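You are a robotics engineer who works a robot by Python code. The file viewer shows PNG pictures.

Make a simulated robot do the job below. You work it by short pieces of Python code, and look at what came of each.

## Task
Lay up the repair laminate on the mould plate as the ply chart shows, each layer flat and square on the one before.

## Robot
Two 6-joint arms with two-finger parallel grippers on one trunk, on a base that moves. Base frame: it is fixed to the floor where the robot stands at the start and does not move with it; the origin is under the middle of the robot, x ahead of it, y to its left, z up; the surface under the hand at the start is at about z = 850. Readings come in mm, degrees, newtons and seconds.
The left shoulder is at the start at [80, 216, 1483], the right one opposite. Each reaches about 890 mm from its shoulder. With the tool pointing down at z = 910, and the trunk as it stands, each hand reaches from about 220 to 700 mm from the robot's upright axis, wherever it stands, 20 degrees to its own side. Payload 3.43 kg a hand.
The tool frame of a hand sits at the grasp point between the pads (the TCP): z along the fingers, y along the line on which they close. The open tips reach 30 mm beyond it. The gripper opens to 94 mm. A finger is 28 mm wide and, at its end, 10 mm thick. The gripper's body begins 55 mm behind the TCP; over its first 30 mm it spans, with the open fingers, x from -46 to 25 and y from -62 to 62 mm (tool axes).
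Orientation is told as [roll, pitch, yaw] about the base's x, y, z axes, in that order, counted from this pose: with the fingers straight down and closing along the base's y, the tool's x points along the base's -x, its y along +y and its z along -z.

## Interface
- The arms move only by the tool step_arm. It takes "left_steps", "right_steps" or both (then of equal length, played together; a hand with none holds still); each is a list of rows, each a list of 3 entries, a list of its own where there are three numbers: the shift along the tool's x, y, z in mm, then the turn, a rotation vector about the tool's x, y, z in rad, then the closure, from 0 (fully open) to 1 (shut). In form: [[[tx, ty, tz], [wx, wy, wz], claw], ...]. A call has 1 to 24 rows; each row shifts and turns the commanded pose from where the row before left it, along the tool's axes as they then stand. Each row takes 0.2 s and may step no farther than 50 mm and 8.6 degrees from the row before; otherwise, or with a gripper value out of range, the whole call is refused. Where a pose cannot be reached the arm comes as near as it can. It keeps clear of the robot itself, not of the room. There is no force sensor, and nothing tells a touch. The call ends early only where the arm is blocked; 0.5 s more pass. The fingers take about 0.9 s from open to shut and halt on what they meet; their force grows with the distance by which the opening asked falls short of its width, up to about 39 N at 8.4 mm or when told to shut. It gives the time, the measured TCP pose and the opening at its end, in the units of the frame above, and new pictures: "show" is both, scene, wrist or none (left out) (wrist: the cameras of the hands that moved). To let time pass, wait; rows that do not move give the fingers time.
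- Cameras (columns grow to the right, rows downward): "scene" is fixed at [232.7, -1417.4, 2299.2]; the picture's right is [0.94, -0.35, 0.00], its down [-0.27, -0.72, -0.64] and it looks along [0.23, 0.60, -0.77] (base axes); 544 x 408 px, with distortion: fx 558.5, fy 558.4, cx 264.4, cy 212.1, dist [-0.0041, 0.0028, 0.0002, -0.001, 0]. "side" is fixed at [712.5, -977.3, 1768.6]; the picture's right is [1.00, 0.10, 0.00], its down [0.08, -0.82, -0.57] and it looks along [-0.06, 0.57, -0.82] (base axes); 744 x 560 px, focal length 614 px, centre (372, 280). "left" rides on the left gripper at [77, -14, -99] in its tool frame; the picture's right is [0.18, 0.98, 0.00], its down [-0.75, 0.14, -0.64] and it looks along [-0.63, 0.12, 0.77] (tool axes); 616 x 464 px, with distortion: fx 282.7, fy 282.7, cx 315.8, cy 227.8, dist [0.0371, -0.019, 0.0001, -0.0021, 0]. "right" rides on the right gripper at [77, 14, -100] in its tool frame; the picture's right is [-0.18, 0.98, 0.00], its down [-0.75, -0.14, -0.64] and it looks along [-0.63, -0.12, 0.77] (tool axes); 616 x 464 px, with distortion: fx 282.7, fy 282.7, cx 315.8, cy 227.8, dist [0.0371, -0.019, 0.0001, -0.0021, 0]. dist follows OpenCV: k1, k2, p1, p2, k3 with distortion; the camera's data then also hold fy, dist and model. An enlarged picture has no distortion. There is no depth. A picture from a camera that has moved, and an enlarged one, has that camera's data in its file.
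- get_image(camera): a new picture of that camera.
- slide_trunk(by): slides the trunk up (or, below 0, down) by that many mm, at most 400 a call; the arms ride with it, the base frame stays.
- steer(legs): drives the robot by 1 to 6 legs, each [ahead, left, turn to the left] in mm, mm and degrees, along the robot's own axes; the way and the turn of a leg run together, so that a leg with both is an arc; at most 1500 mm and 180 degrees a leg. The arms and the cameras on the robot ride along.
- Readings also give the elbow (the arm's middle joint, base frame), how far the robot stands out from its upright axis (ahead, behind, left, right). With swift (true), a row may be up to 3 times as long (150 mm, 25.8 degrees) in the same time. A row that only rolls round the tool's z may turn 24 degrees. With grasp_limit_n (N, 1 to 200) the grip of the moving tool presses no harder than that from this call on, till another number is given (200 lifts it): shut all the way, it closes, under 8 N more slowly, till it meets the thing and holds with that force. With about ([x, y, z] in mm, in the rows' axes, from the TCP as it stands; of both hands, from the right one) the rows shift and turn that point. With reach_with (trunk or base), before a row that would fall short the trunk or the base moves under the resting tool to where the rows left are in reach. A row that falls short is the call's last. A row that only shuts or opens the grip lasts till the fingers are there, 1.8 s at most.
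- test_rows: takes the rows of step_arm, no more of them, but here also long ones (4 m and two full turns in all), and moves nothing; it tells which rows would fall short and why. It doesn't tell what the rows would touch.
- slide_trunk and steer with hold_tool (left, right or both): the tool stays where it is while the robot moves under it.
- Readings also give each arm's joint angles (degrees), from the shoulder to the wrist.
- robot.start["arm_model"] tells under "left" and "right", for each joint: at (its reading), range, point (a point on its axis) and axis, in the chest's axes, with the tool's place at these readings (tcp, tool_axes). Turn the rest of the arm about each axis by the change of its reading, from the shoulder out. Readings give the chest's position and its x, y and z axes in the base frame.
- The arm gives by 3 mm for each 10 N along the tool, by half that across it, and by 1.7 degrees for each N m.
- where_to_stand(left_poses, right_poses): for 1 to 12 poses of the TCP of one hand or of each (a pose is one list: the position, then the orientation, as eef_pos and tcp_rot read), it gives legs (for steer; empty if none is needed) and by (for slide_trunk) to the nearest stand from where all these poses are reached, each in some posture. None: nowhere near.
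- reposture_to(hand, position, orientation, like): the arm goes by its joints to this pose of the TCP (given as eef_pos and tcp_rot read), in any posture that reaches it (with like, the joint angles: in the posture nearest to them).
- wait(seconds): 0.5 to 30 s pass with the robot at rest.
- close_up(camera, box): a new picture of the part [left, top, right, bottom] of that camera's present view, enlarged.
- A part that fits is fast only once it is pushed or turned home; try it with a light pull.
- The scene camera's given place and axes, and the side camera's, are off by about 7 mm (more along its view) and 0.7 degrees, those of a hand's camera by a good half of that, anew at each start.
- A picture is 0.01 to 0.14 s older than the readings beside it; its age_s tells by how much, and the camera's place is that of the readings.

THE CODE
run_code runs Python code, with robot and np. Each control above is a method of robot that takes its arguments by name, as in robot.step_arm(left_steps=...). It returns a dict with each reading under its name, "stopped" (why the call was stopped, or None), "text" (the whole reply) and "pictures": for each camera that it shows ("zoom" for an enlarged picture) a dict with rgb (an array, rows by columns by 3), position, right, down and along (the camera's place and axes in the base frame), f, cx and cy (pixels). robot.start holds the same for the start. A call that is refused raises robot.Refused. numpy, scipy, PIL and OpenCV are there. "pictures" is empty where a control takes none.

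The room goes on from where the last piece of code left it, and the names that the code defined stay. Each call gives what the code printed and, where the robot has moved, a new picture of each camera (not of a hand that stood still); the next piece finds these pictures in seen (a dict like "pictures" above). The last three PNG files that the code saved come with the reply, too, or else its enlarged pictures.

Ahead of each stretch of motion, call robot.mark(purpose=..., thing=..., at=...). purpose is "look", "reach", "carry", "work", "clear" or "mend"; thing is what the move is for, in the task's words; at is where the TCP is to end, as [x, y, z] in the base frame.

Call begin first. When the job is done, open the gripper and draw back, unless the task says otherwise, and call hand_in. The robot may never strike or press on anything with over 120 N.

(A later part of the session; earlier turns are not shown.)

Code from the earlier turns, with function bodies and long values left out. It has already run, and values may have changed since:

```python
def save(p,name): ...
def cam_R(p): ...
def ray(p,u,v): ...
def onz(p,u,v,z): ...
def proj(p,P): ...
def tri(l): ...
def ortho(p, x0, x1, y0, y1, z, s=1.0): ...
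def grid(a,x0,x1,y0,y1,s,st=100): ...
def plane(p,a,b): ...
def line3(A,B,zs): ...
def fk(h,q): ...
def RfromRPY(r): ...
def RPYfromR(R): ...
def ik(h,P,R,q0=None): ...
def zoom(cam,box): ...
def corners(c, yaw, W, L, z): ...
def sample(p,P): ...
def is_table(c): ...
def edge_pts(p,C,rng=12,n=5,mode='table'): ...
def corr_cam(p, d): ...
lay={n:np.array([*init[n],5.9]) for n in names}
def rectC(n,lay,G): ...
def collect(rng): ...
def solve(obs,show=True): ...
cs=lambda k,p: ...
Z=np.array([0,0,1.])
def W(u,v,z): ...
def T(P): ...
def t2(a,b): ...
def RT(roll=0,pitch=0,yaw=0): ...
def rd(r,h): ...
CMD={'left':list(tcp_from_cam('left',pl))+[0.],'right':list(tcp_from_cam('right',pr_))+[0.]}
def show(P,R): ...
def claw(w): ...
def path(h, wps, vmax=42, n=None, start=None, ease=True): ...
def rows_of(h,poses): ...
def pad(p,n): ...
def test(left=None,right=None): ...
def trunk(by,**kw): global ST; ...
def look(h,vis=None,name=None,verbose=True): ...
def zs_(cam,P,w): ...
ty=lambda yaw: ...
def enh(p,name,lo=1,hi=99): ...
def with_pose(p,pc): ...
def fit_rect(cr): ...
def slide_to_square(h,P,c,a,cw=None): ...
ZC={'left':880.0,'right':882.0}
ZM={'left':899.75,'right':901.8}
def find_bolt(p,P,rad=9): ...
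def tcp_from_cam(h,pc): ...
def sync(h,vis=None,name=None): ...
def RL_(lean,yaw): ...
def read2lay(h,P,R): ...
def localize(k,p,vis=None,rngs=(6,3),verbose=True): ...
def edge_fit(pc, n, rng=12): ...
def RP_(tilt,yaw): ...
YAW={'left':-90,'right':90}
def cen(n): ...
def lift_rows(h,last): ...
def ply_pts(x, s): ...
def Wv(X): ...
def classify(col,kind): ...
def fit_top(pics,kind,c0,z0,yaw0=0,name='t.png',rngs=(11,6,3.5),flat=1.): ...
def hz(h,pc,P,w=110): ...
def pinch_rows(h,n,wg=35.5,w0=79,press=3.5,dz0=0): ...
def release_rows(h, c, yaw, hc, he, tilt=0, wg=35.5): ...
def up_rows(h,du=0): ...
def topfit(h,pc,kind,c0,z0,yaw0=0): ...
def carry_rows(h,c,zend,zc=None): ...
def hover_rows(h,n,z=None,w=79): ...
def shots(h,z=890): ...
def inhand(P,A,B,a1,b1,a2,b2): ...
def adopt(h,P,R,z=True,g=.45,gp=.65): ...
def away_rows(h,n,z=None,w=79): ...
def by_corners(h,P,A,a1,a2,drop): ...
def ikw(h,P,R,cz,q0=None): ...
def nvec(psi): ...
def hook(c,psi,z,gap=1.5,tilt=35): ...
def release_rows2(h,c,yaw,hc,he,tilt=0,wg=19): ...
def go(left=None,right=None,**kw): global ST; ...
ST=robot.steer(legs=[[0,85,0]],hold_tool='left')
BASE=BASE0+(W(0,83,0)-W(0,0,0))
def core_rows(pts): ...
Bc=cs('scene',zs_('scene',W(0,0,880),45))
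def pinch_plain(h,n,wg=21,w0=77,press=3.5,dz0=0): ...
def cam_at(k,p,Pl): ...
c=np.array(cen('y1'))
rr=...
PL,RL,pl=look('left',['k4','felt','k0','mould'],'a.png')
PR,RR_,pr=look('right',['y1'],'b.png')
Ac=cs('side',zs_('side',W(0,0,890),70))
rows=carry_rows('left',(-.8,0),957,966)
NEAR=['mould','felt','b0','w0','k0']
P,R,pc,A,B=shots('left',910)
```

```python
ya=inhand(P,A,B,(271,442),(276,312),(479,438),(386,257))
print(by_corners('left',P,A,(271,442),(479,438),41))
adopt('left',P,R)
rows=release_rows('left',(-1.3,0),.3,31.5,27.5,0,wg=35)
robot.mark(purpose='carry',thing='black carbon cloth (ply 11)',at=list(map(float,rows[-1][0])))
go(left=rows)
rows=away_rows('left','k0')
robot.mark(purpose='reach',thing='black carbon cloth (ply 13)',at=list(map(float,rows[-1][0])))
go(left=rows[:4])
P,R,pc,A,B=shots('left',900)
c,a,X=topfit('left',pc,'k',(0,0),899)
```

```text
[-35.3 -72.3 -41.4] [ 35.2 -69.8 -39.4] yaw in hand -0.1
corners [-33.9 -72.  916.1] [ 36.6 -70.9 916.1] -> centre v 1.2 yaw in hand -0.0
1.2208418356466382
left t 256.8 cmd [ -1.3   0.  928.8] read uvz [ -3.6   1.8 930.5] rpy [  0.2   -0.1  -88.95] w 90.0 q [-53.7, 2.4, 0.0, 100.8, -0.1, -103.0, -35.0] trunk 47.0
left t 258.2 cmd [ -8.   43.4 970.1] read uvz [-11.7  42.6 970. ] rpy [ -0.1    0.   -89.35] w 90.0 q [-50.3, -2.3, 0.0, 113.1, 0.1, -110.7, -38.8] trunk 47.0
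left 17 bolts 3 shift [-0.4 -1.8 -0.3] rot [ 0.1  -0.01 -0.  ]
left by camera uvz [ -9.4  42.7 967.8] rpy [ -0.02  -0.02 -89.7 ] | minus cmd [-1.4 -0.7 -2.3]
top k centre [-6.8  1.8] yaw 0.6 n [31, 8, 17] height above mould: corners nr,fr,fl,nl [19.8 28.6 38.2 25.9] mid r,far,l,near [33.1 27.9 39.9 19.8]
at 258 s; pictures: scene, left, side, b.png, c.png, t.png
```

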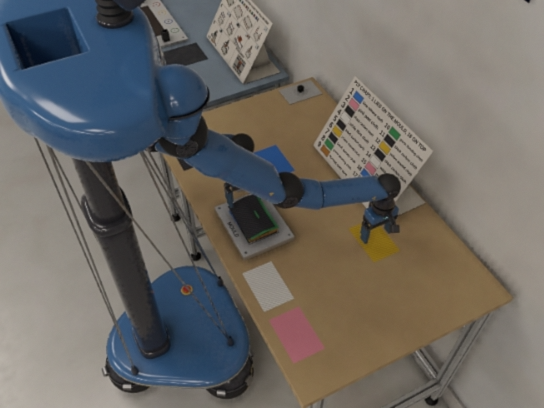

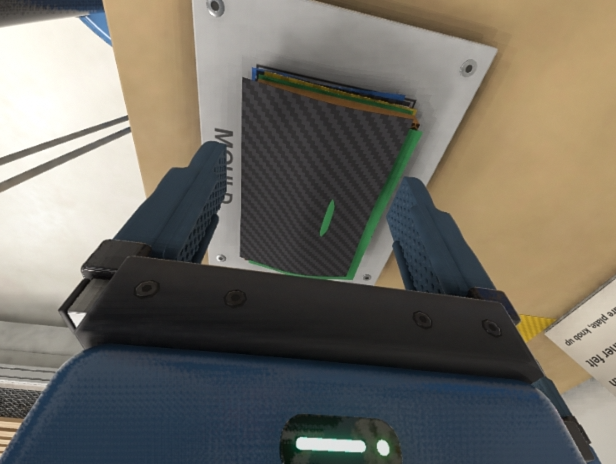

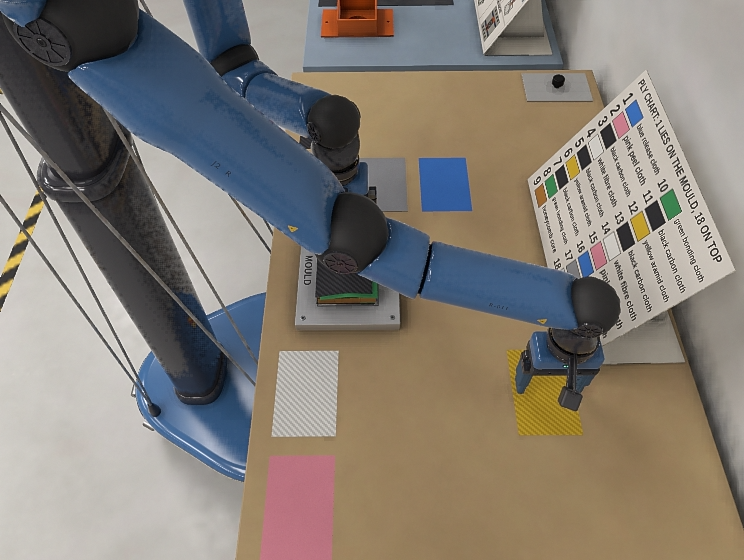

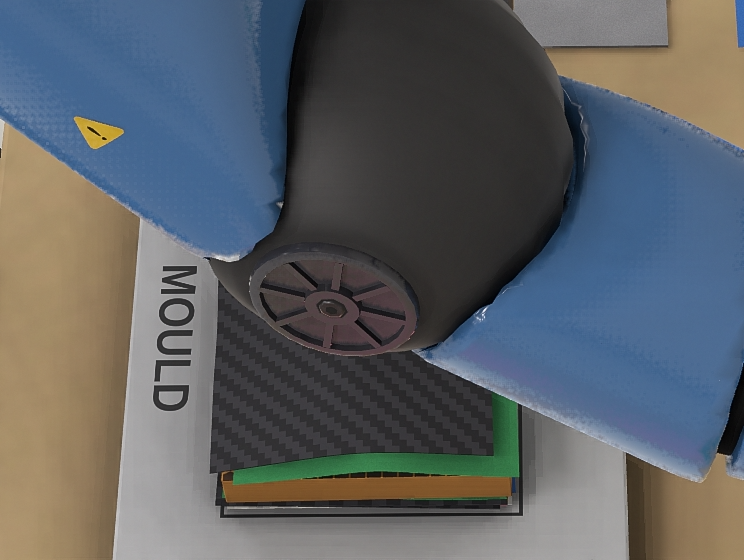

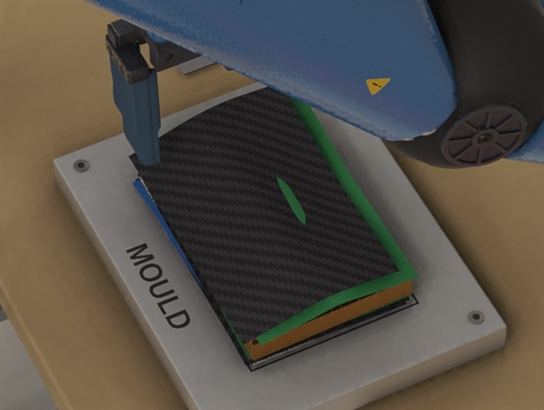

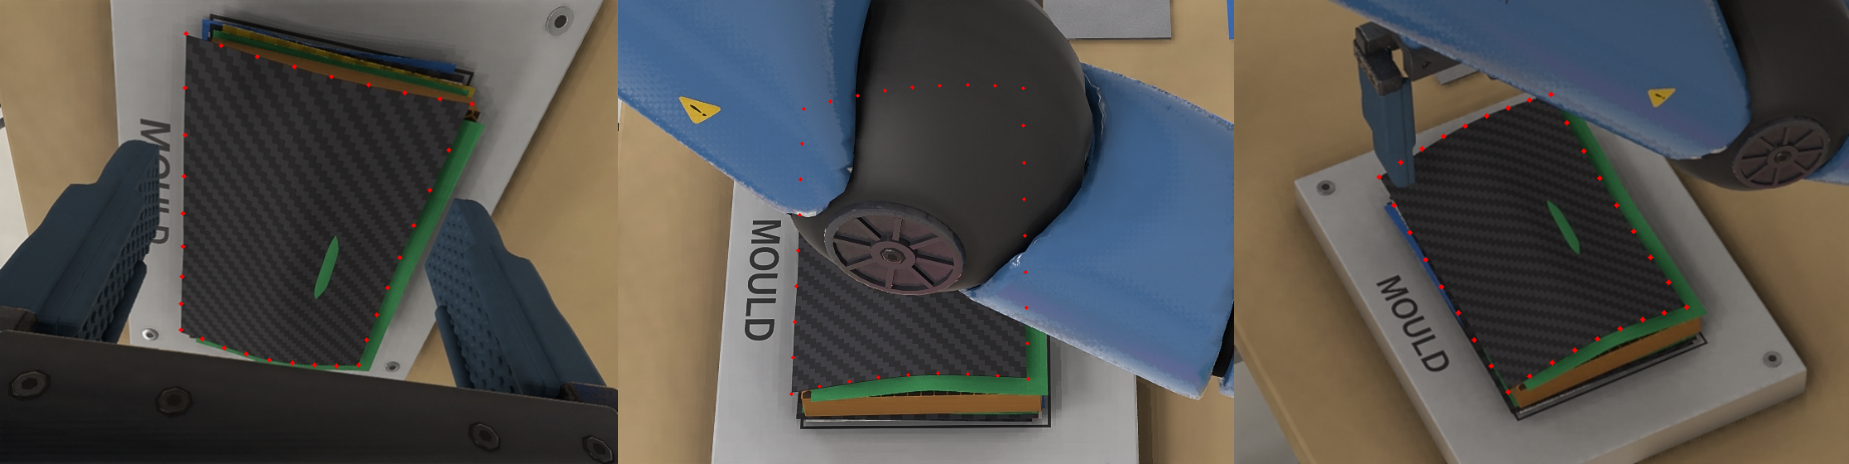

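```python
adopt('left',P,R); adopt('right',PR,RR_)
CC=np.array([-.8,-.5]); bis=np.array([1,-1])/np.sqrt(2); WN=44
def nest(h,gap,hz_,cc=CC,w=WN):
    # TCP pose with the fingers astride the far-right (right hand) or near-left (left hand) corner; gap: clearance to each edge
    s=1 if h=='right' else -1
    apex=cc+s*np.array([50+gap,-75-gap]); t=apex+s*bis*(14-w/2)
    return (W(*t,ZM[h]+hz_),RT(0,0,135 if h=='right' else -45),claw(w))
a=nest('right',14,45); b=nest('right',12,16)
rr=path('right',[(W(290,-215,935),RT(0,0,95),claw(70)),(a[0]+W(25,-18,12)-W(0,0,0),a[1],a[2]),a,b],vmax=42)
a=nest('left',14,48); b=nest('left',12,16)
ll=path('left',[a,b],n=len(rr)-2,vmax=42)
robot.mark(purpose='mend',thing='plies 10 and 11: square them on the core',at=list(map(float,rr[-1][0])))
go(left=ll,right=rr)
PL,RL,pl=look('left',NEAR,'a.png'); PR,RR_,pr=look('right',NEAR+['y1'],'b.png')
Ac=cs('side',zs_('side',W(0,0,890),80)); save(Ac,'c.png')
```

```text
left t 261.1 cmd [-57.1  80.8 915.8] read uvz [-58.3  78.7 916.6] rpy [  0.1   -0.1  -44.65] w 44.2 q [-53.5, -12.7, 0.0, 113.5, -0.1, -100.9, 9.0] trunk 47.0
right t 261.1 cmd [ 55.5 -81.8 917.8] read uvz [ 53.1 -81.8 917.3] rpy [  0.1    0.   135.15] w 44.7 q [-10.5, -11.6, 0.0, 112.7, 0.0, -101.1, -124.9] trunk 47.0
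left 31 bolts 1 shift [ 0.  -1.6 -0.7] rot [ 0.22 -0.2  -0.11]
left by camera uvz [-57.4  78.6 914.9] rpy [  0.32  -0.02 -45.22] | minus cmd [-0.2 -2.2 -0.9]
right 25 bolts 2 shift [-1.1  0.1 -0. ] rot [ 0.06 -0.03  0.01]
right by camera uvz [ 53.7 -82.5 917.5] rpy [ -0.04  -0.01 134.81] | minus cmd [-1.8 -0.6 -0.3]
at 261 s; pictures: scene, right, left, side, a.png, b.png, c.png
```

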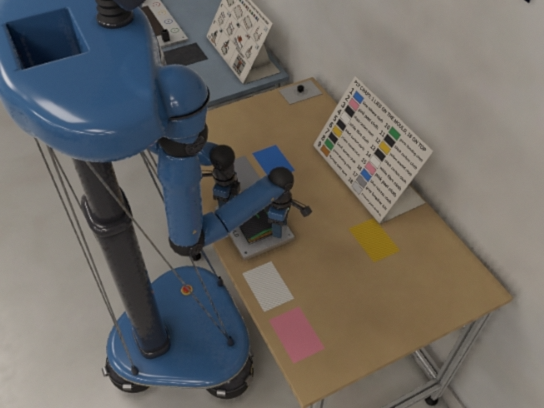

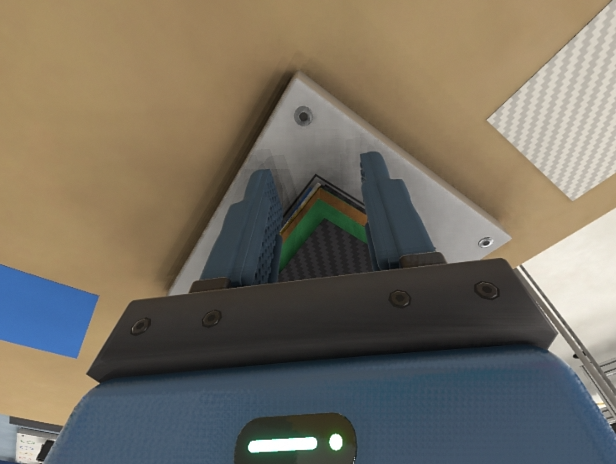

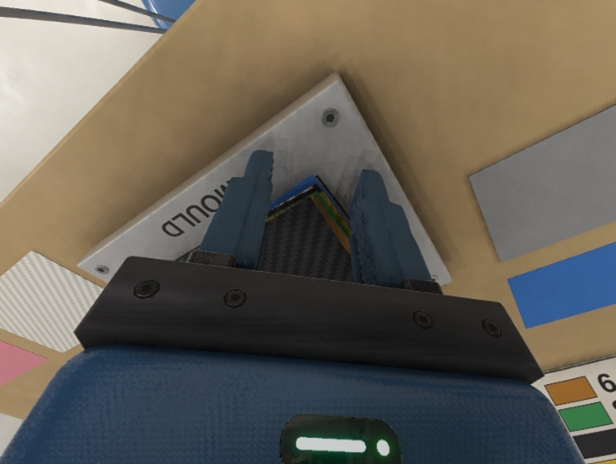

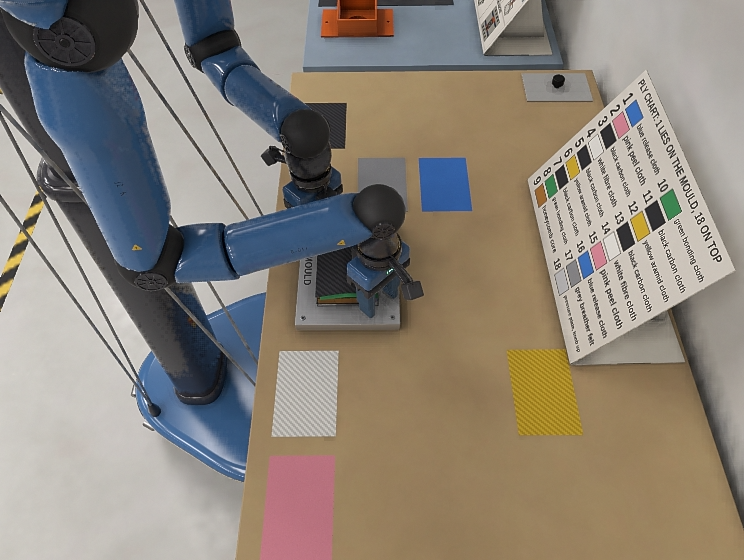

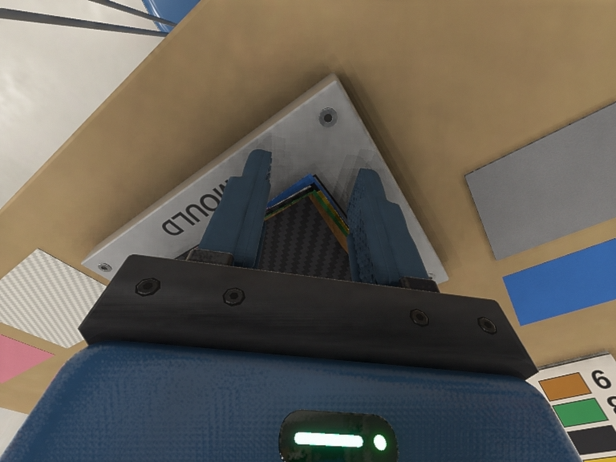

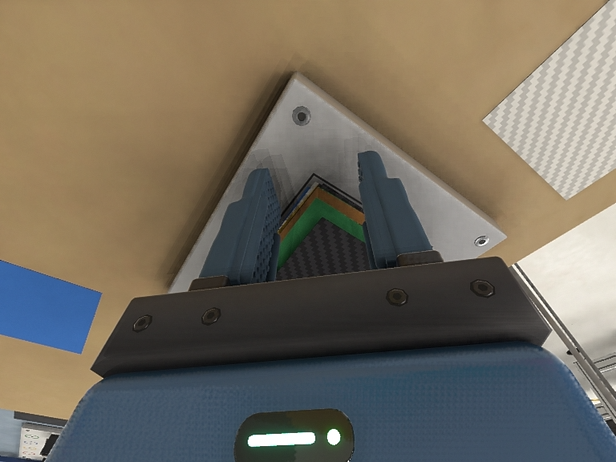

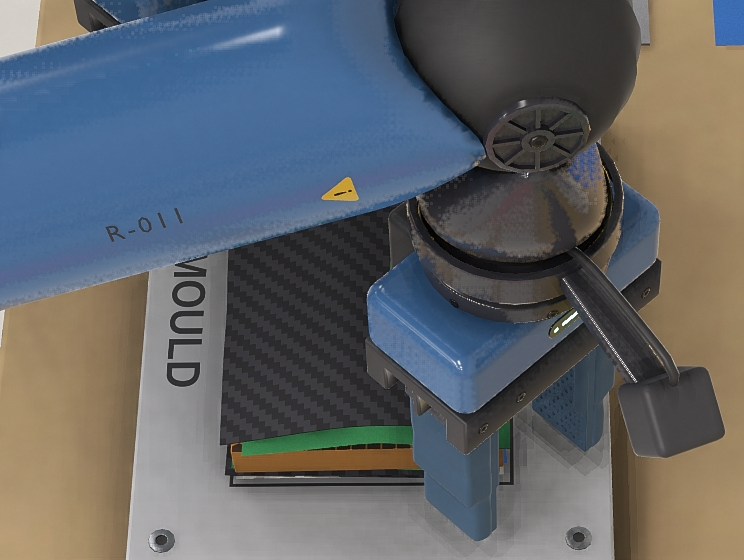

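```python
adopt('left',PL,RL,gp=.8); adopt('right',PR,RR_,gp=.8)
gs=(8.5,6,4,2.5,1.5,1.2)
ll=[nest('left',g,16) for g in gs]; rr=[nest('right',g,16) for g in gs]
robot.mark(purpose='mend',thing='plies 10 and 11: square them on the core',at=list(map(float,rr[-1][0])))
go(left=ll,right=rr)
PL,RL,pl=look('left',NEAR); PR,RR_,pr=look('right',NEAR+['y1'])
save(hz('left',pl,W(-45,68,888),60),'a.png'); save(hz('right',pr,W(45,-68,888),60),'b.png')
Ac=cs('side',zs_('side',W(0,0,890),80)); save(Ac,'c.png')
```

```text
left t 262.3 cmd [-46.3  70.  915.8] read uvz [-47.1  72.4 919.2] rpy [ -0.4    0.   -44.65] w 44.3 q [-52.1, -10.8, 0.0, 112.2, 0.3, -101.2, 7.7] trunk 47.0
right t 262.3 cmd [ 44.7 -71.  917.8] read uvz [ 45.  -70.4 917.2] rpy [  0.1    0.   135.15] w 44.7 q [-13.3, -12.6, 0.0, 113.5, 0.0, -100.9, -122.2] trunk 47.0
left 32 bolts 2 shift [-0.2 -0.9 -0.5] rot [ 0.17 -0.13 -0.2 ]
left by camera uvz [-45.5  71.6 916.5] rpy [ -0.19  -0.17 -45.18] | minus cmd [0.9 1.6 0.8]
right 27 bolts 2 shift [-0.6 -0.2 -0.1] rot [ 0.08 -0.02  0.03]
right by camera uvz [ 45.5 -70.3 917.1] rpy [ -0.02  -0.05 134.8 ] | minus cmd [ 0.7  0.7 -0.7]
at 262 s; pictures: scene, right, left, side, a.png, b.png, c.png
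```

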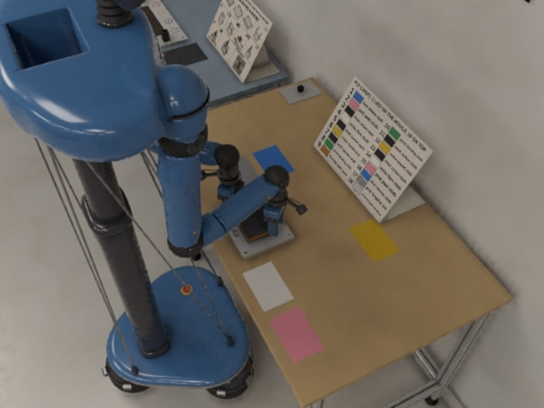

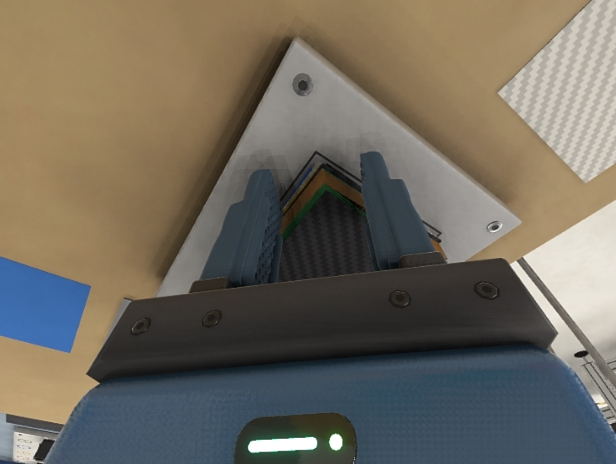

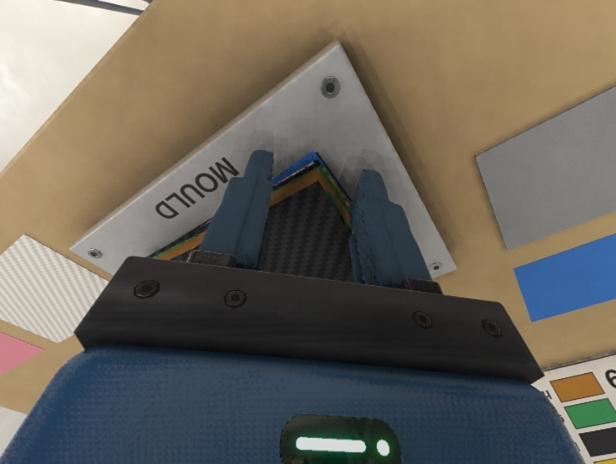

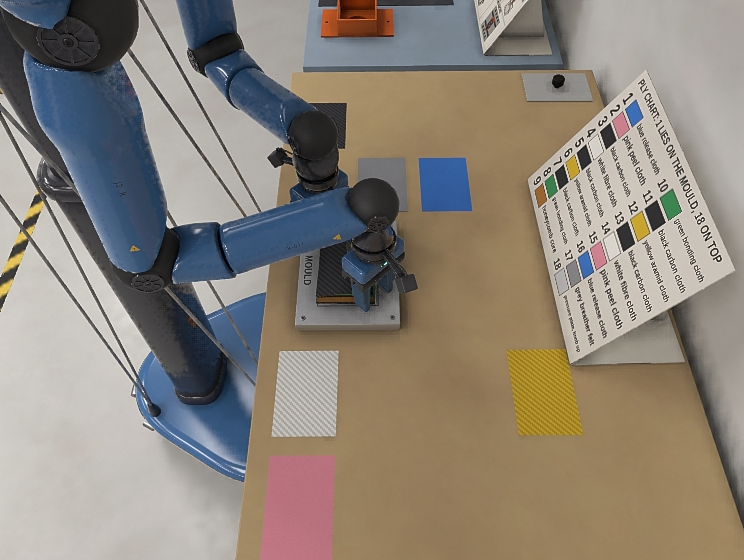

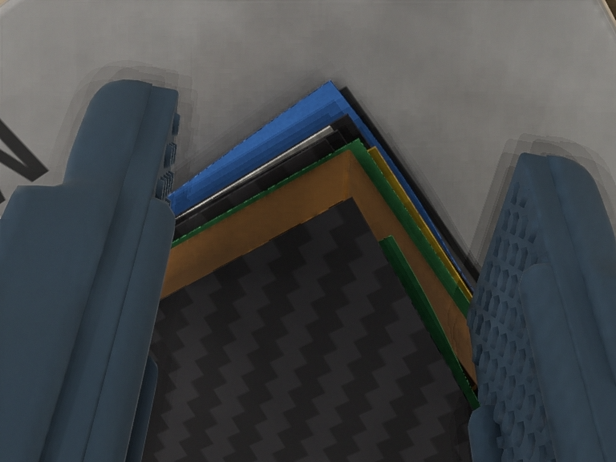

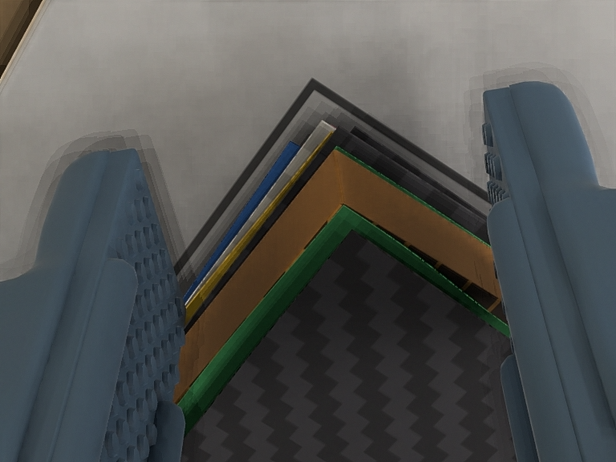

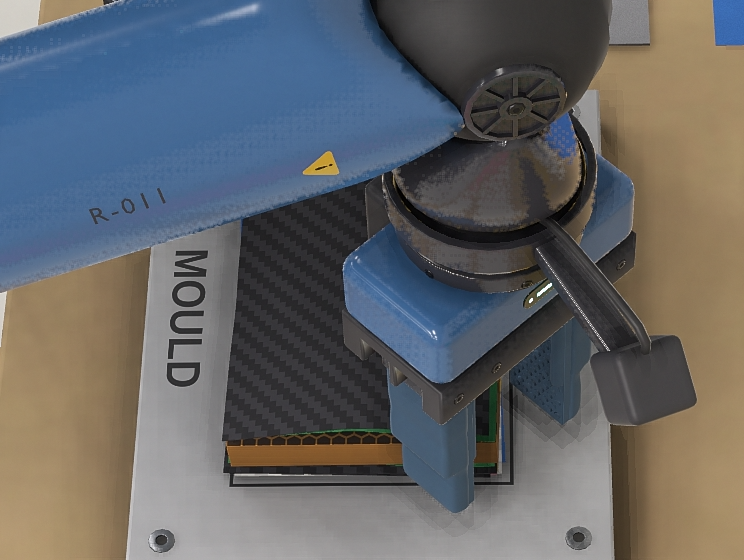

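```python
adopt('left',PL,RL); adopt('right',PR,RR_)
ll=[nest('left',g,z) for g,z in ((4,16),(10,19))]; rr=[nest('right',g,z) for g,z in ((4,16),(10,19))]
c=np.array(cen('y1'))
rr+=path('right',[(W(95,-112,942),RT(0,0,124),claw(52)),(W(c[0]-50,c[1]+8,935),RT(0,0,90),claw(79)),(W(*c,ZC['right']+24),)],start=rr[-1],vmax=45)
c=np.array(cen('k0'))
ll+=path('left',[(W(-66,125,940),RT(0,0,-56),claw(52)),(W(c[0],c[1]-50,932),RT(0,0,-90),claw(79)),(W(*c,ZC['left']+24),)],start=ll[-1],vmax=45)
robot.mark(purpose='reach',thing='yellow aramid cloth (ply 12)',at=list(map(float,rr[-1][0])))
go(left=ll,right=rr)
PL,RL,pl=look('left',['felt','k0','mould','b0']); PR,RR_,pr=look('right',['y1'],'a.png')
Ac=cs('side',zs_('side',W(0,0,890),70)); save(Ac,'b.png'); Bc=cs('scene',zs_('scene',W(0,0,890),42)); save(Bc,'c.png')
```

```text
left hand would fall short: row 11, 12, 13 (row 11: the arm would meet the robot's body; short by 34.0 mm and 3.0 degrees; no clear posture reaches the last pose from here; it does with the base 0.0 mm ahead and 100.0 to the left; it does with the tool turned by [9.0, 12.0, 0.0] degrees about the base axes; with reach_with the robot looks for a place from which the rows are in reach)
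Traceback (most recent call last):
  File "code124", line 9, in <module>
    go(left=ll,right=rr)
    ~~^^^^^^^^^^^^^^^^^^
  File "code100", line 10, in go
    if 'fall short' in tx: print(tx); raise RuntimeError('would fall short; not moved')
                                      ^^^^^^^^^^^^^^^^^^^^^^^^^^^^^^^^^^^^^^^^^^^^^^^^^
RuntimeError: would fall short; not moved
at 262 s; pictures: scene, side
```

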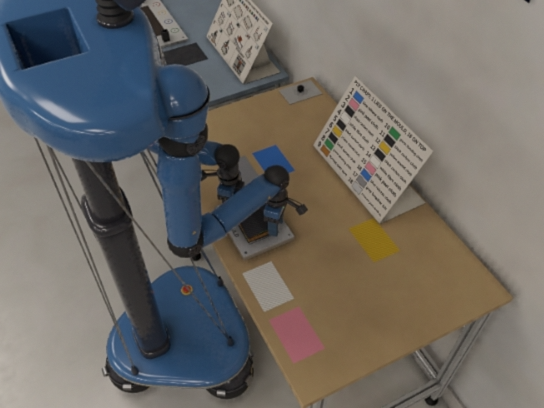

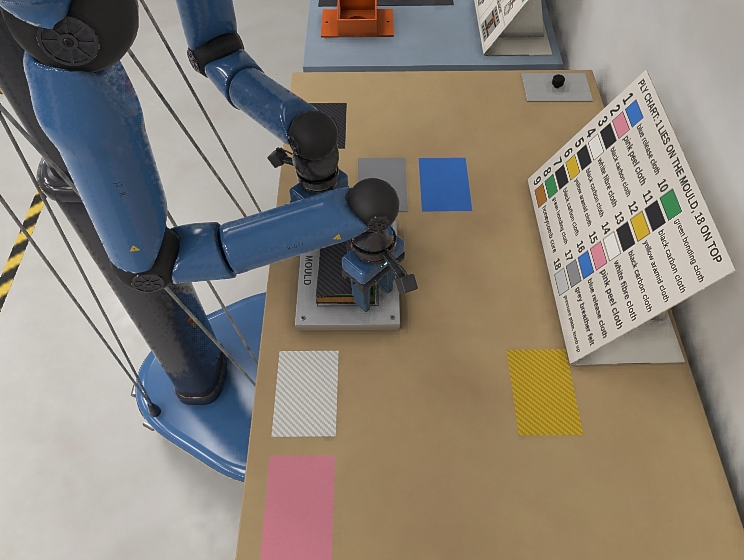

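```python
def reach(h,u,v,zs=(904,877,925),R=None,via=None):
    R=RT(0,0,YAW[h]) if R is None else R
    P0,R0_,c0=CMD[h]; poses=([(via,R,c0)] if via is not None else [])+[(W(u,v,z),R,c0) for z in zs]
    tx=robot.test_rows(**{h+'_steps':rows_of(h,poses)})['text']; return 'ok' if 'every row' in tx else tx[28:110]
for du,dv in ((0,0),(-30,0),(-50,0),(0,-83),(-30,-83),(0,60)):
    print('base shift',du,dv)
    for h,n in (('left','k0'),('right','w0'),('right','p0'),('left','felt'),('left','b0')):
        c=np.array(cen(n))-[du,dv]; print('   ',n,reach(h,*c))
```

```text
base shift 0 0
    k0 row 1, 2, 3 (row 1: the arm would meet the robot's body; short by 61.0 mm and 8.0 
    w0  row 1, 2, 3 (row 1: the arm would meet the robot's body; short by 40.0 mm and 9.0
    p0  row 1, 2, 3 (row 1: the arm would meet the robot's body; short by 159.0 mm and 20
    felt ok
    b0 ok
base shift -30 0
    k0 row 1, 2, 3 (row 1: the arm would meet the robot's body; short by 44.0 mm and 6.0 
    w0  row 1, 2, 3 (row 1: the arm would meet the robot's body; short by 15.0 mm and 4.0
    p0 ok
    felt ok
    b0 ok
base shift -50 0
    k0 row 1, 2, 3 (row 1: the arm would meet the robot's body; short by 20.0 mm and 3.0 
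    w0 ok
    p0 ok
    felt ok
    b0 ok
base shift 0 -83
    k0 row 1, 2, 3 (row 1: the arm would meet the robot's body; short by 144.0 mm and 15.
    w0 ok
    p0  row 1, 2, 3 (row 1: the arm would meet the robot's body; short by 108.0 mm and 17
    felt ok
    b0 ok
base shift -30 -83
    k0 row 1, 2, 3 (row 1: the arm would meet the robot's body; short by 130.0 mm and 14.
    w0 ok
    p0  row 1, 2, 3 (row 1: the arm would meet the robot's body; short by 61.0 mm and 10.
    felt ok
    b0 ok
base shift 0 60
    k0 row 2, 3 (row 2: the arm would meet the robot's body; short by 26.0 mm and 0.0 deg
    w0  row 1, 2, 3 (row 1: the arm would meet the robot's body; short by 84.0 mm and 14.
    p0 ok
    felt ok
    b0 ok
at 262 s; pictures: scene, side
```

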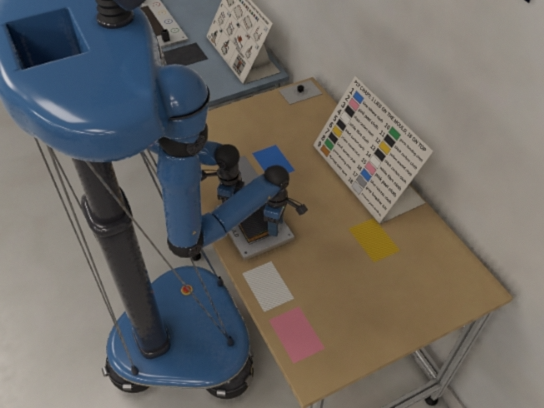

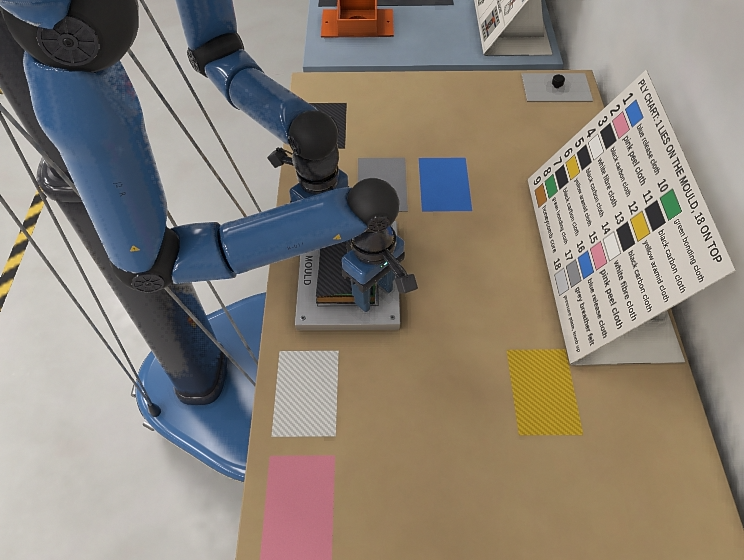

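```python
for du,dv in ((-60,0),(-70,0),(-85,0),(-100,0),(-60,20),(-70,20),(-60,40),(-70,40)):
    out=[]
    for h,n in (('left','k0'),('right','w0'),('right','p0')):
        c=np.array(cen(n))-[du,dv]; out.append(n+' '+reach(h,*c,zs=(904,877,950))[:60])
    for h in ('left','right'): out.append(h+' '+reach(h,-du,-dv,zs=(975,930))[:60])
    print(du,dv,out)
```

```text
-60 0 ['k0 ok', 'w0 ok', 'p0 ok', 'left row 1, 2 (row 1: the arm would meet the other arm; short by ', 'right ok']
-70 0 ['k0 ok', 'w0 ok', 'p0 ok', 'left row 1, 2 (row 1: the arm would meet the other arm; short by ', 'right ok']
-85 0 ['k0 ok', 'w0 ok', 'p0 ok', 'left row 1 (row 1: the arm would meet the other arm; short by 37.', 'right ok']
-100 0 ['k0 ok', 'w0 ok', 'p0 ok', 'left ok', 'right ok']
-60 20 ['k0 ok', 'w0 ok', 'p0 ok', 'left row 1, 2 (row 1: the arm would meet the other arm; short by ', 'right ok']
-70 20 ['k0 ok', 'w0 ok', 'p0 ok', 'left row 1, 2 (row 1: the arm would meet the other arm; short by ', 'right ok']
-60 40 ['k0 ok', 'w0 ok', 'p0 ok', 'left row 1, 2 (row 1: the arm would meet the other arm; short by ', 'right ok']
-70 40 ['k0 ok', 'w0 ok', 'p0 ok', 'left row 1, 2 (row 1: the arm would meet the other arm; short by ', 'right ok']
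at 262 s; pictures: scene, side
```

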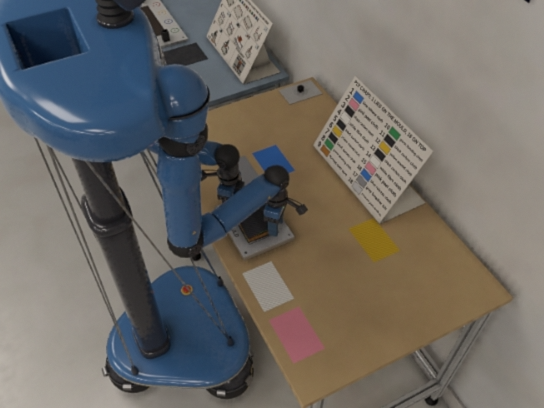

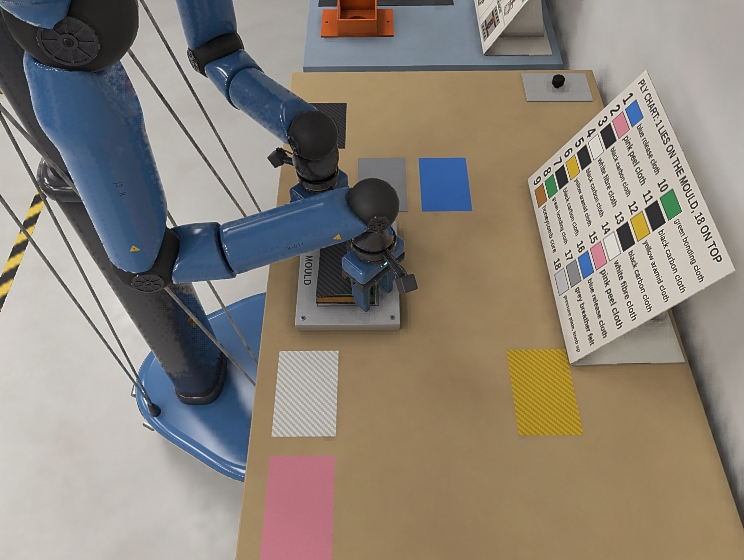

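```python
ll=[nest('left',g,z) for g,z in ((4,16),(10,19))]
c=np.array(cen('k0'))+[72,0]
ll+=path('left',[(W(-60,125,940),RT(0,0,-56),claw(52)),(W(c[0]-4,c[1]-50,932),RT(0,0,-90),claw(79)),(W(*c,ZC['left']+26),)],start=ll[-1],vmax=45)
robot.mark(purpose='reach',thing='yellow aramid cloth (ply 12)',at=list(map(float,rr[-1][0])))
go(left=ll,right=rr)
PL,RL,pl=look('left',['felt','k0','mould','b0']); PR,RR_,pr=look('right',['y1'],'a.png')
Ac=cs('side',zs_('side',W(0,0,890),70)); save(Ac,'b.png'); Bc=cs('scene',zs_('scene',W(0,0,890),42)); save(Bc,'c.png')
```

```text
left t 265.5 cmd [  7. 410. 906.] read uvz [  0.9 406.9 907.5] rpy [ -0.2    0.   -89.65] w 79.0 q [25.7, -17.1, 0.0, 115.5, -0.1, -98.6, -115.0] trunk 47.0
right t 265.5 cmd [ 319.4 -230.2  906. ] read uvz [ 319.2 -225.8  906.2] rpy [ 0.3  -0.1  90.45] w 78.5 q [9.7, 35.9, 0.0, 46.9, 0.0, -83.1, -100.3] trunk 47.0
left 11 bolts 0 shift [-0.  -1.6 -0. ] rot [-0.11 -0.13 -0.02]
left by camera uvz [  5.4 406.9 906.1] rpy [ -0.21  -0.09 -89.88] | minus cmd [-1.6 -3.1  0.1]
right 11 bolts 0 shift [ 0.8 -0.  -0.3] rot [-0.07 -0.05  0.02]
right by camera uvz [ 318.7 -229.4  907.1] rpy [ 0.32 -0.07 89.97] | minus cmd [-0.7  0.7  1.1]
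at 266 s; pictures: scene, right, left, side, a.png, b.png, c.png
```

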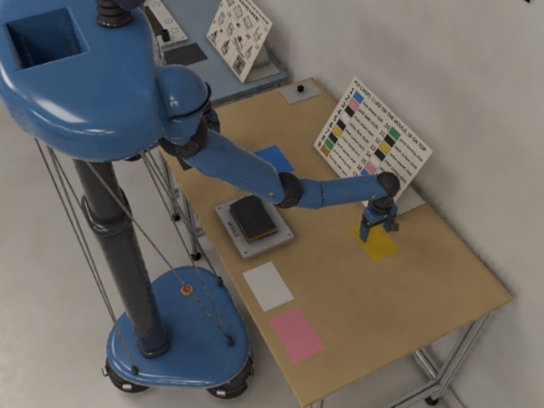

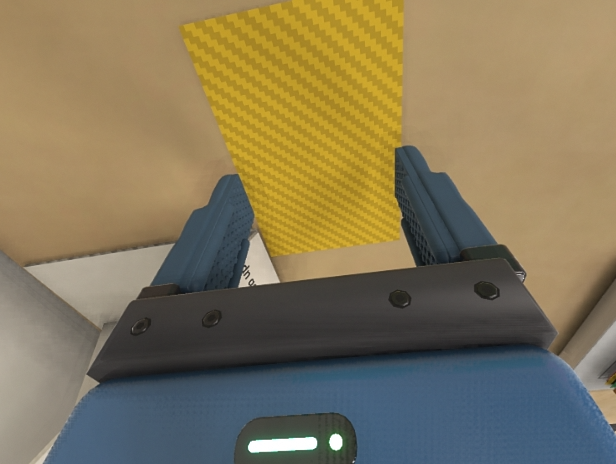

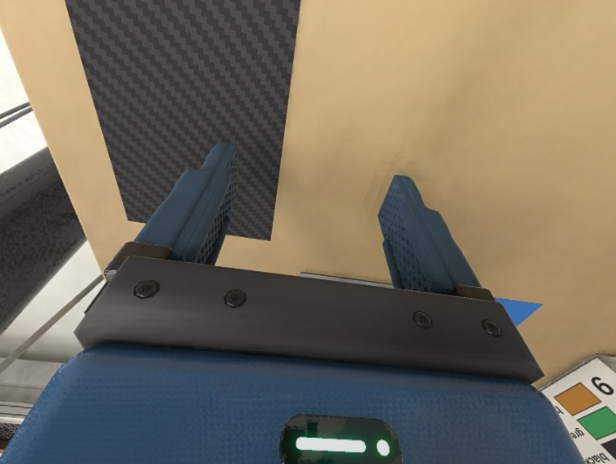

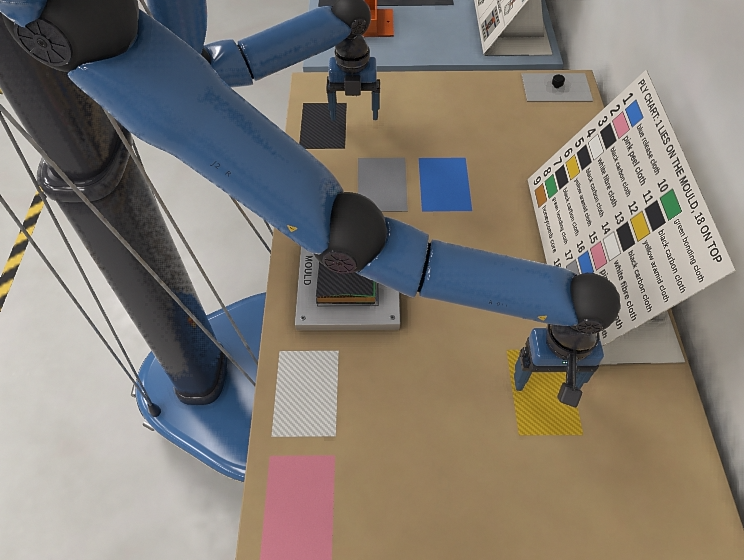

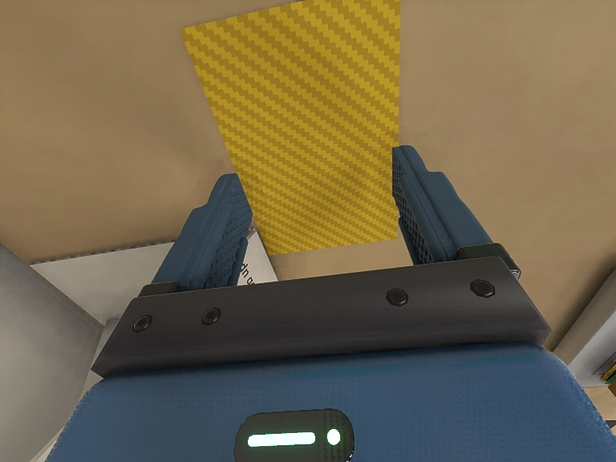

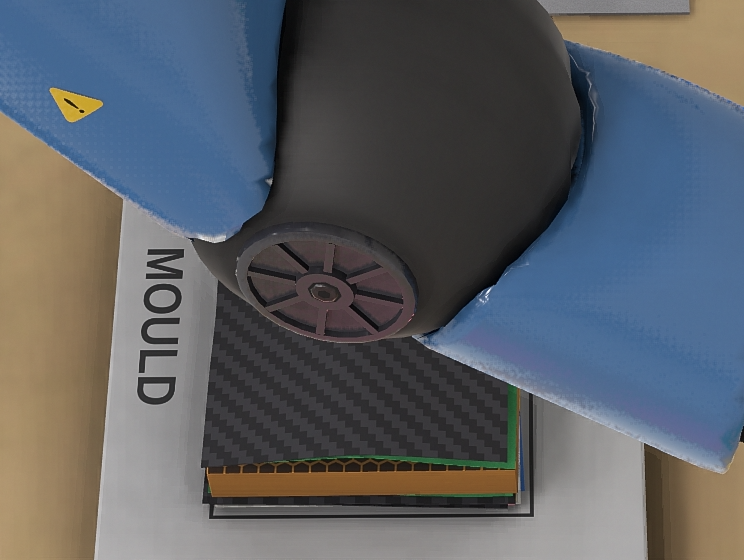

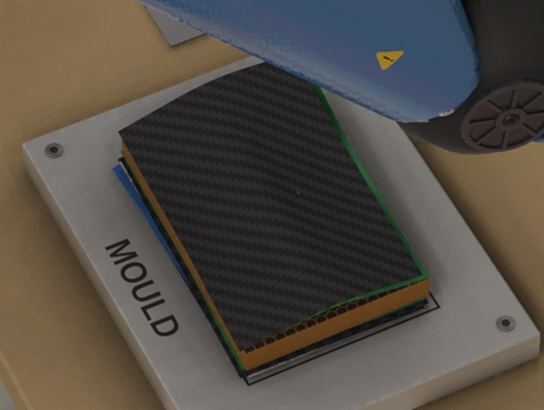

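```python
adopt('right',PR,RR_,gp=.8); adopt('left',PL,RL,gp=.8)
rows=[(p+W(-.6,0,0)-W(0,0,0),R_,c_) for p,R_,c_ in pinch_rows('right','y1',wg=35,w0=79.5)]
robot.mark(purpose='reach',thing='yellow aramid cloth (ply 12)',at=list(map(float,rows[-1][0])))
go(right=rows)
c=cen('y1'); B=cs('scene',zs_('scene',W(*c,870),42)); save(B,'c.png')
```

```text
right t 269.3 cmd [ 318.8 -230.2  879.1] read uvz [ 320.9 -225.2  881.6] rpy [ 0.    0.2  90.55] w 33.0 q [9.6, 38.4, 0.0, 37.4, -0.1, -75.8, -100.2] trunk 47.0
at 269 s; pictures: scene, right, side, c.png
```

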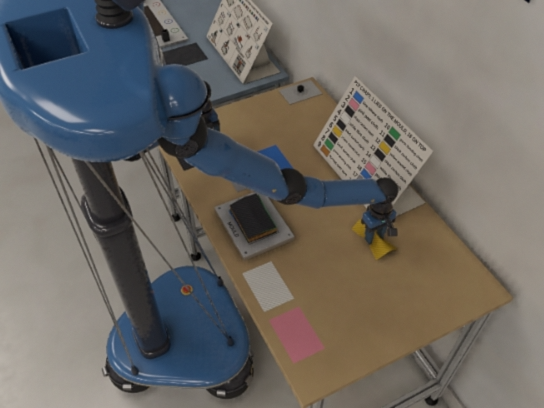

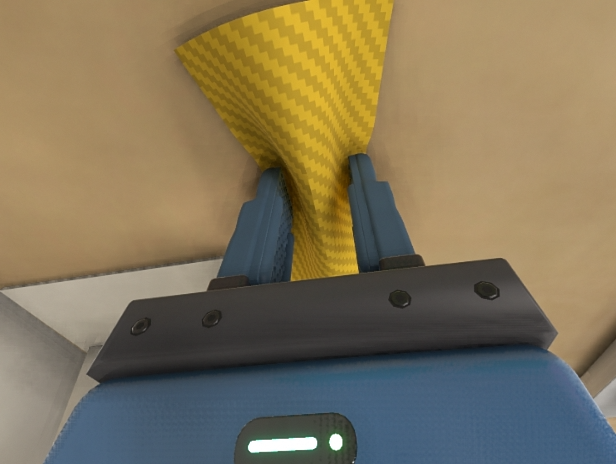

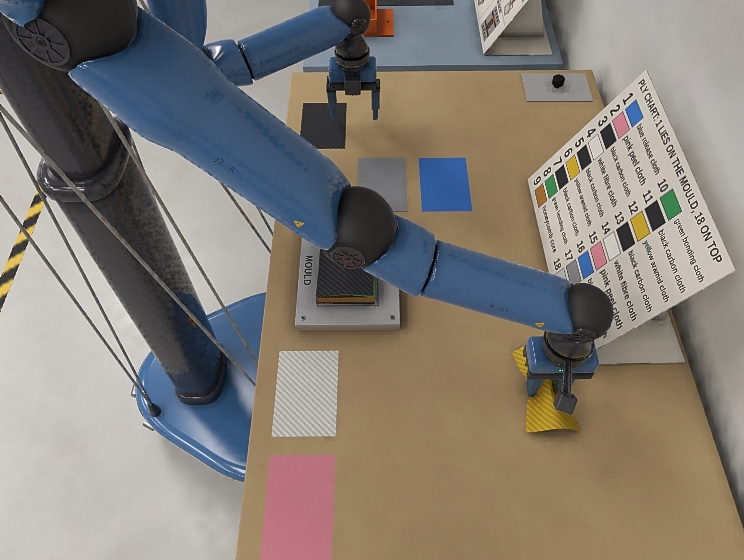

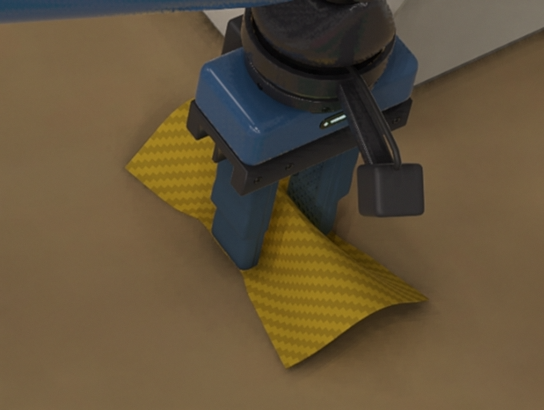

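```python
lay.pop('y1',None)
rows=carry_rows('right',(71,0),964,968)
robot.mark(purpose='carry',thing='yellow aramid cloth (ply 12)',at=list(map(float,W(-1,0,934))))
go(right=rows)
r0={h:rd(ST,h)[0] for h in CMD}
ST=robot.steer(legs=[[-72,0,0]]); print(ST['stopped'],ST['robot x, y, heading'])
for h in CMD:
    d=rd(ST,h)[0]-r0[h]; CMD[h][0]=CMD[h][0]+d; print(h,(T(r0[h]+d)-T(r0[h])).round(1))
BASE=BASE+d*np.array([1,1,0])
PL,RL,pl=look('left',['felt','k0','mould','b0'])
P,R,pc,A,B=shots('right',912)
```

```text
right t 272.9 cmd [ 71.   0. 964.] read uvz [ 69.3   1.8 964. ] rpy [-0.1   0.2  90.45] w 35.0 q [-24.7, -4.0, 0.0, 113.9, -0.3, -109.8, -66.0] trunk 47.0
None [215.8, -287.9, 5.4]
left [-71.9   0.1   1. ]
right [-71.1  -0.9   0.3]
left 16 bolts 0 shift [-1.5 -1.   0.7] rot [-0.03 -0.09 -0.12]
left by camera uvz [-66.4 407.9 906.6] rpy [ -0.08  -0.04 -90.1 ] | minus cmd [-0.2  0.3 -0.5]
right 21 bolts 1 shift [-1.1 -1.4  0.5] rot [-0.04 -0.14 -0.01]
right by camera uvz [ -1.9   0.2 964.7] rpy [-0.26  0.2  89.94] | minus cmd [-1.8  1.1  0.4]
at 276 s; pictures: scene, right, left, side, a.png, b.png, c.png
```

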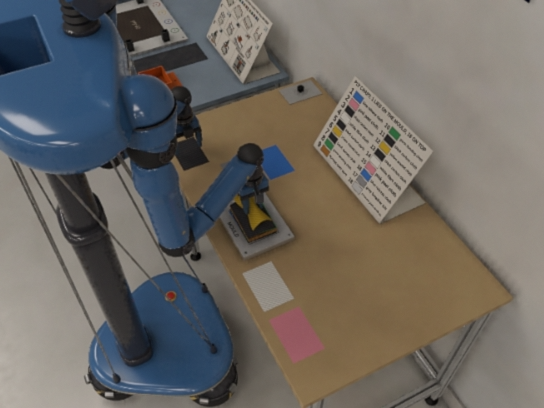

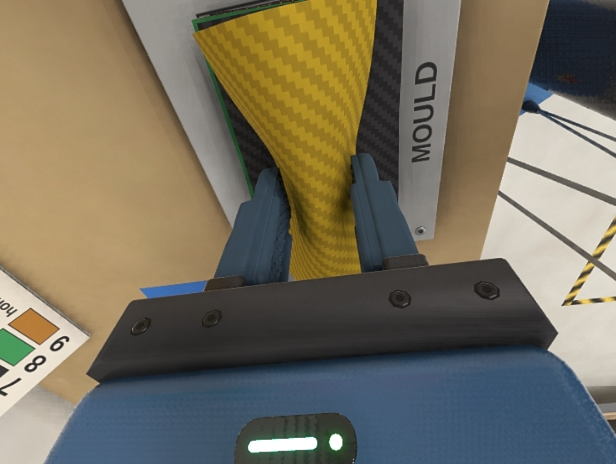

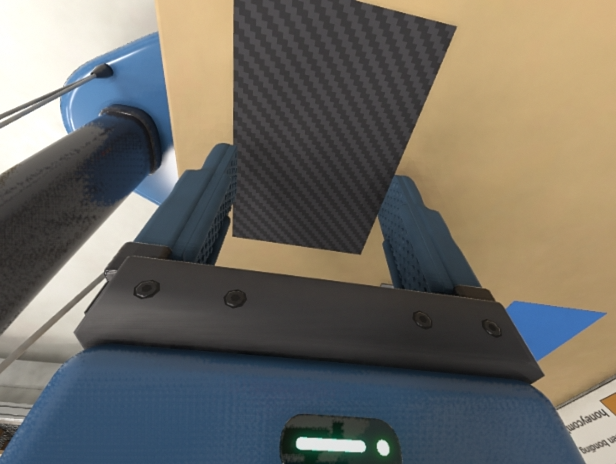

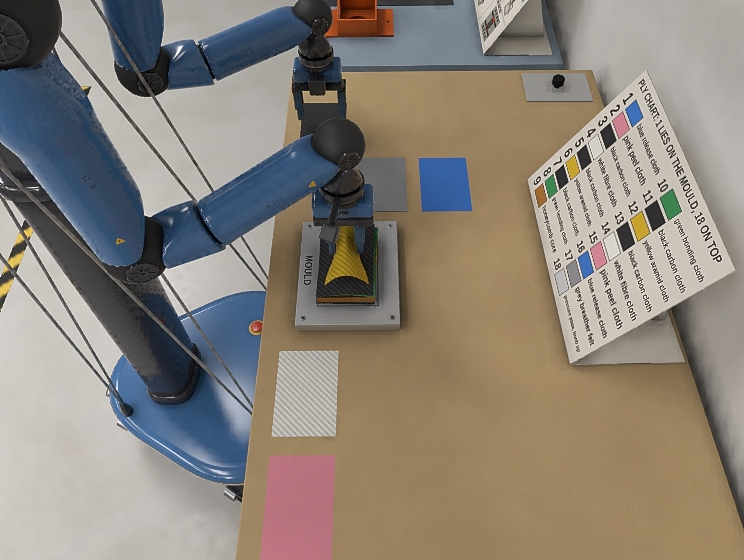

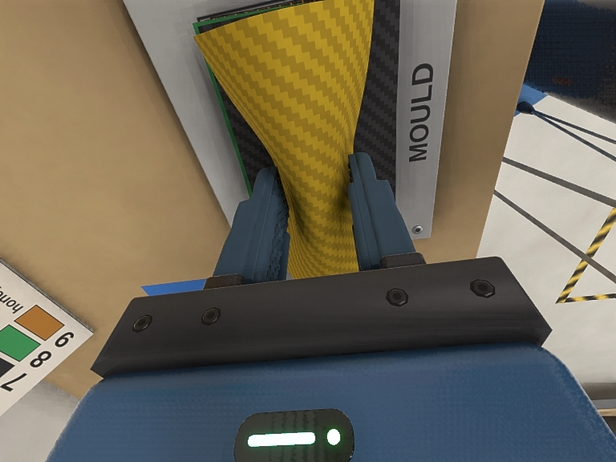

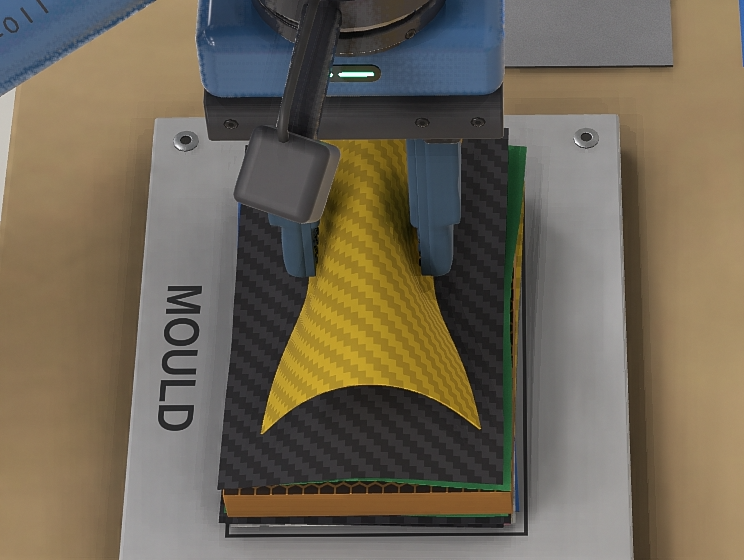

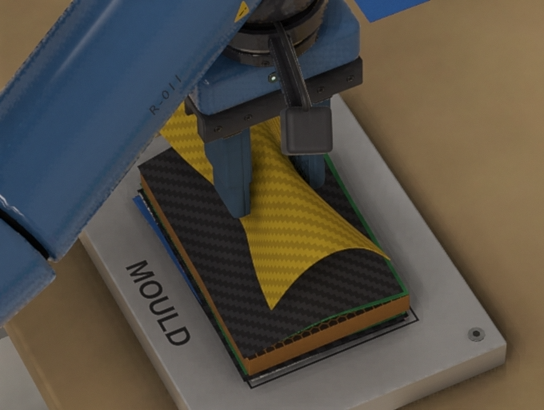

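```python
ya=inhand(P,A,B,(261,435),(271,312),(482,430),(392,261))
print(by_corners('right',P,A,(261,435),(482,430),41))
c,a,X=fit_top([hz('right',pc,W(0,-10,900),140),A,B,Bc],'k',np.array([-2.5,1.]),897,0); print(X.round(1))
```

```text
[-35.  -73.1 -42.2] [ 39.7 -73.1 -40. ] yaw in hand 1.9
corners [-36.7 -73.3 923.7] [ 37.8 -71.9 923.7] -> centre v 0.1 yaw in hand 1.9
0.10826686842470679
top k centre [-3.4  0.1] yaw -0.9 n [9, 19, 26, 34] height above mould: corners nr,fr,fl,nl [22.6 27.9 39.9 29.4] mid r,far,l,near [30.3 29.9 41.6 25.9]
[[-54.6 -73.8 889.6]
 [ -4.2 -74.6 897.3]
 [ 44.9 -75.2 894.9]
 [ 46.4  -0.7 896.9]
 [ 47.4  74.2 906.9]
 [ -1.8  75.  908.6]
 [-51.5  75.3 896.4]
 [-52.    0.9 892.9]]
at 276 s; pictures: none, as the robot has not moved
```

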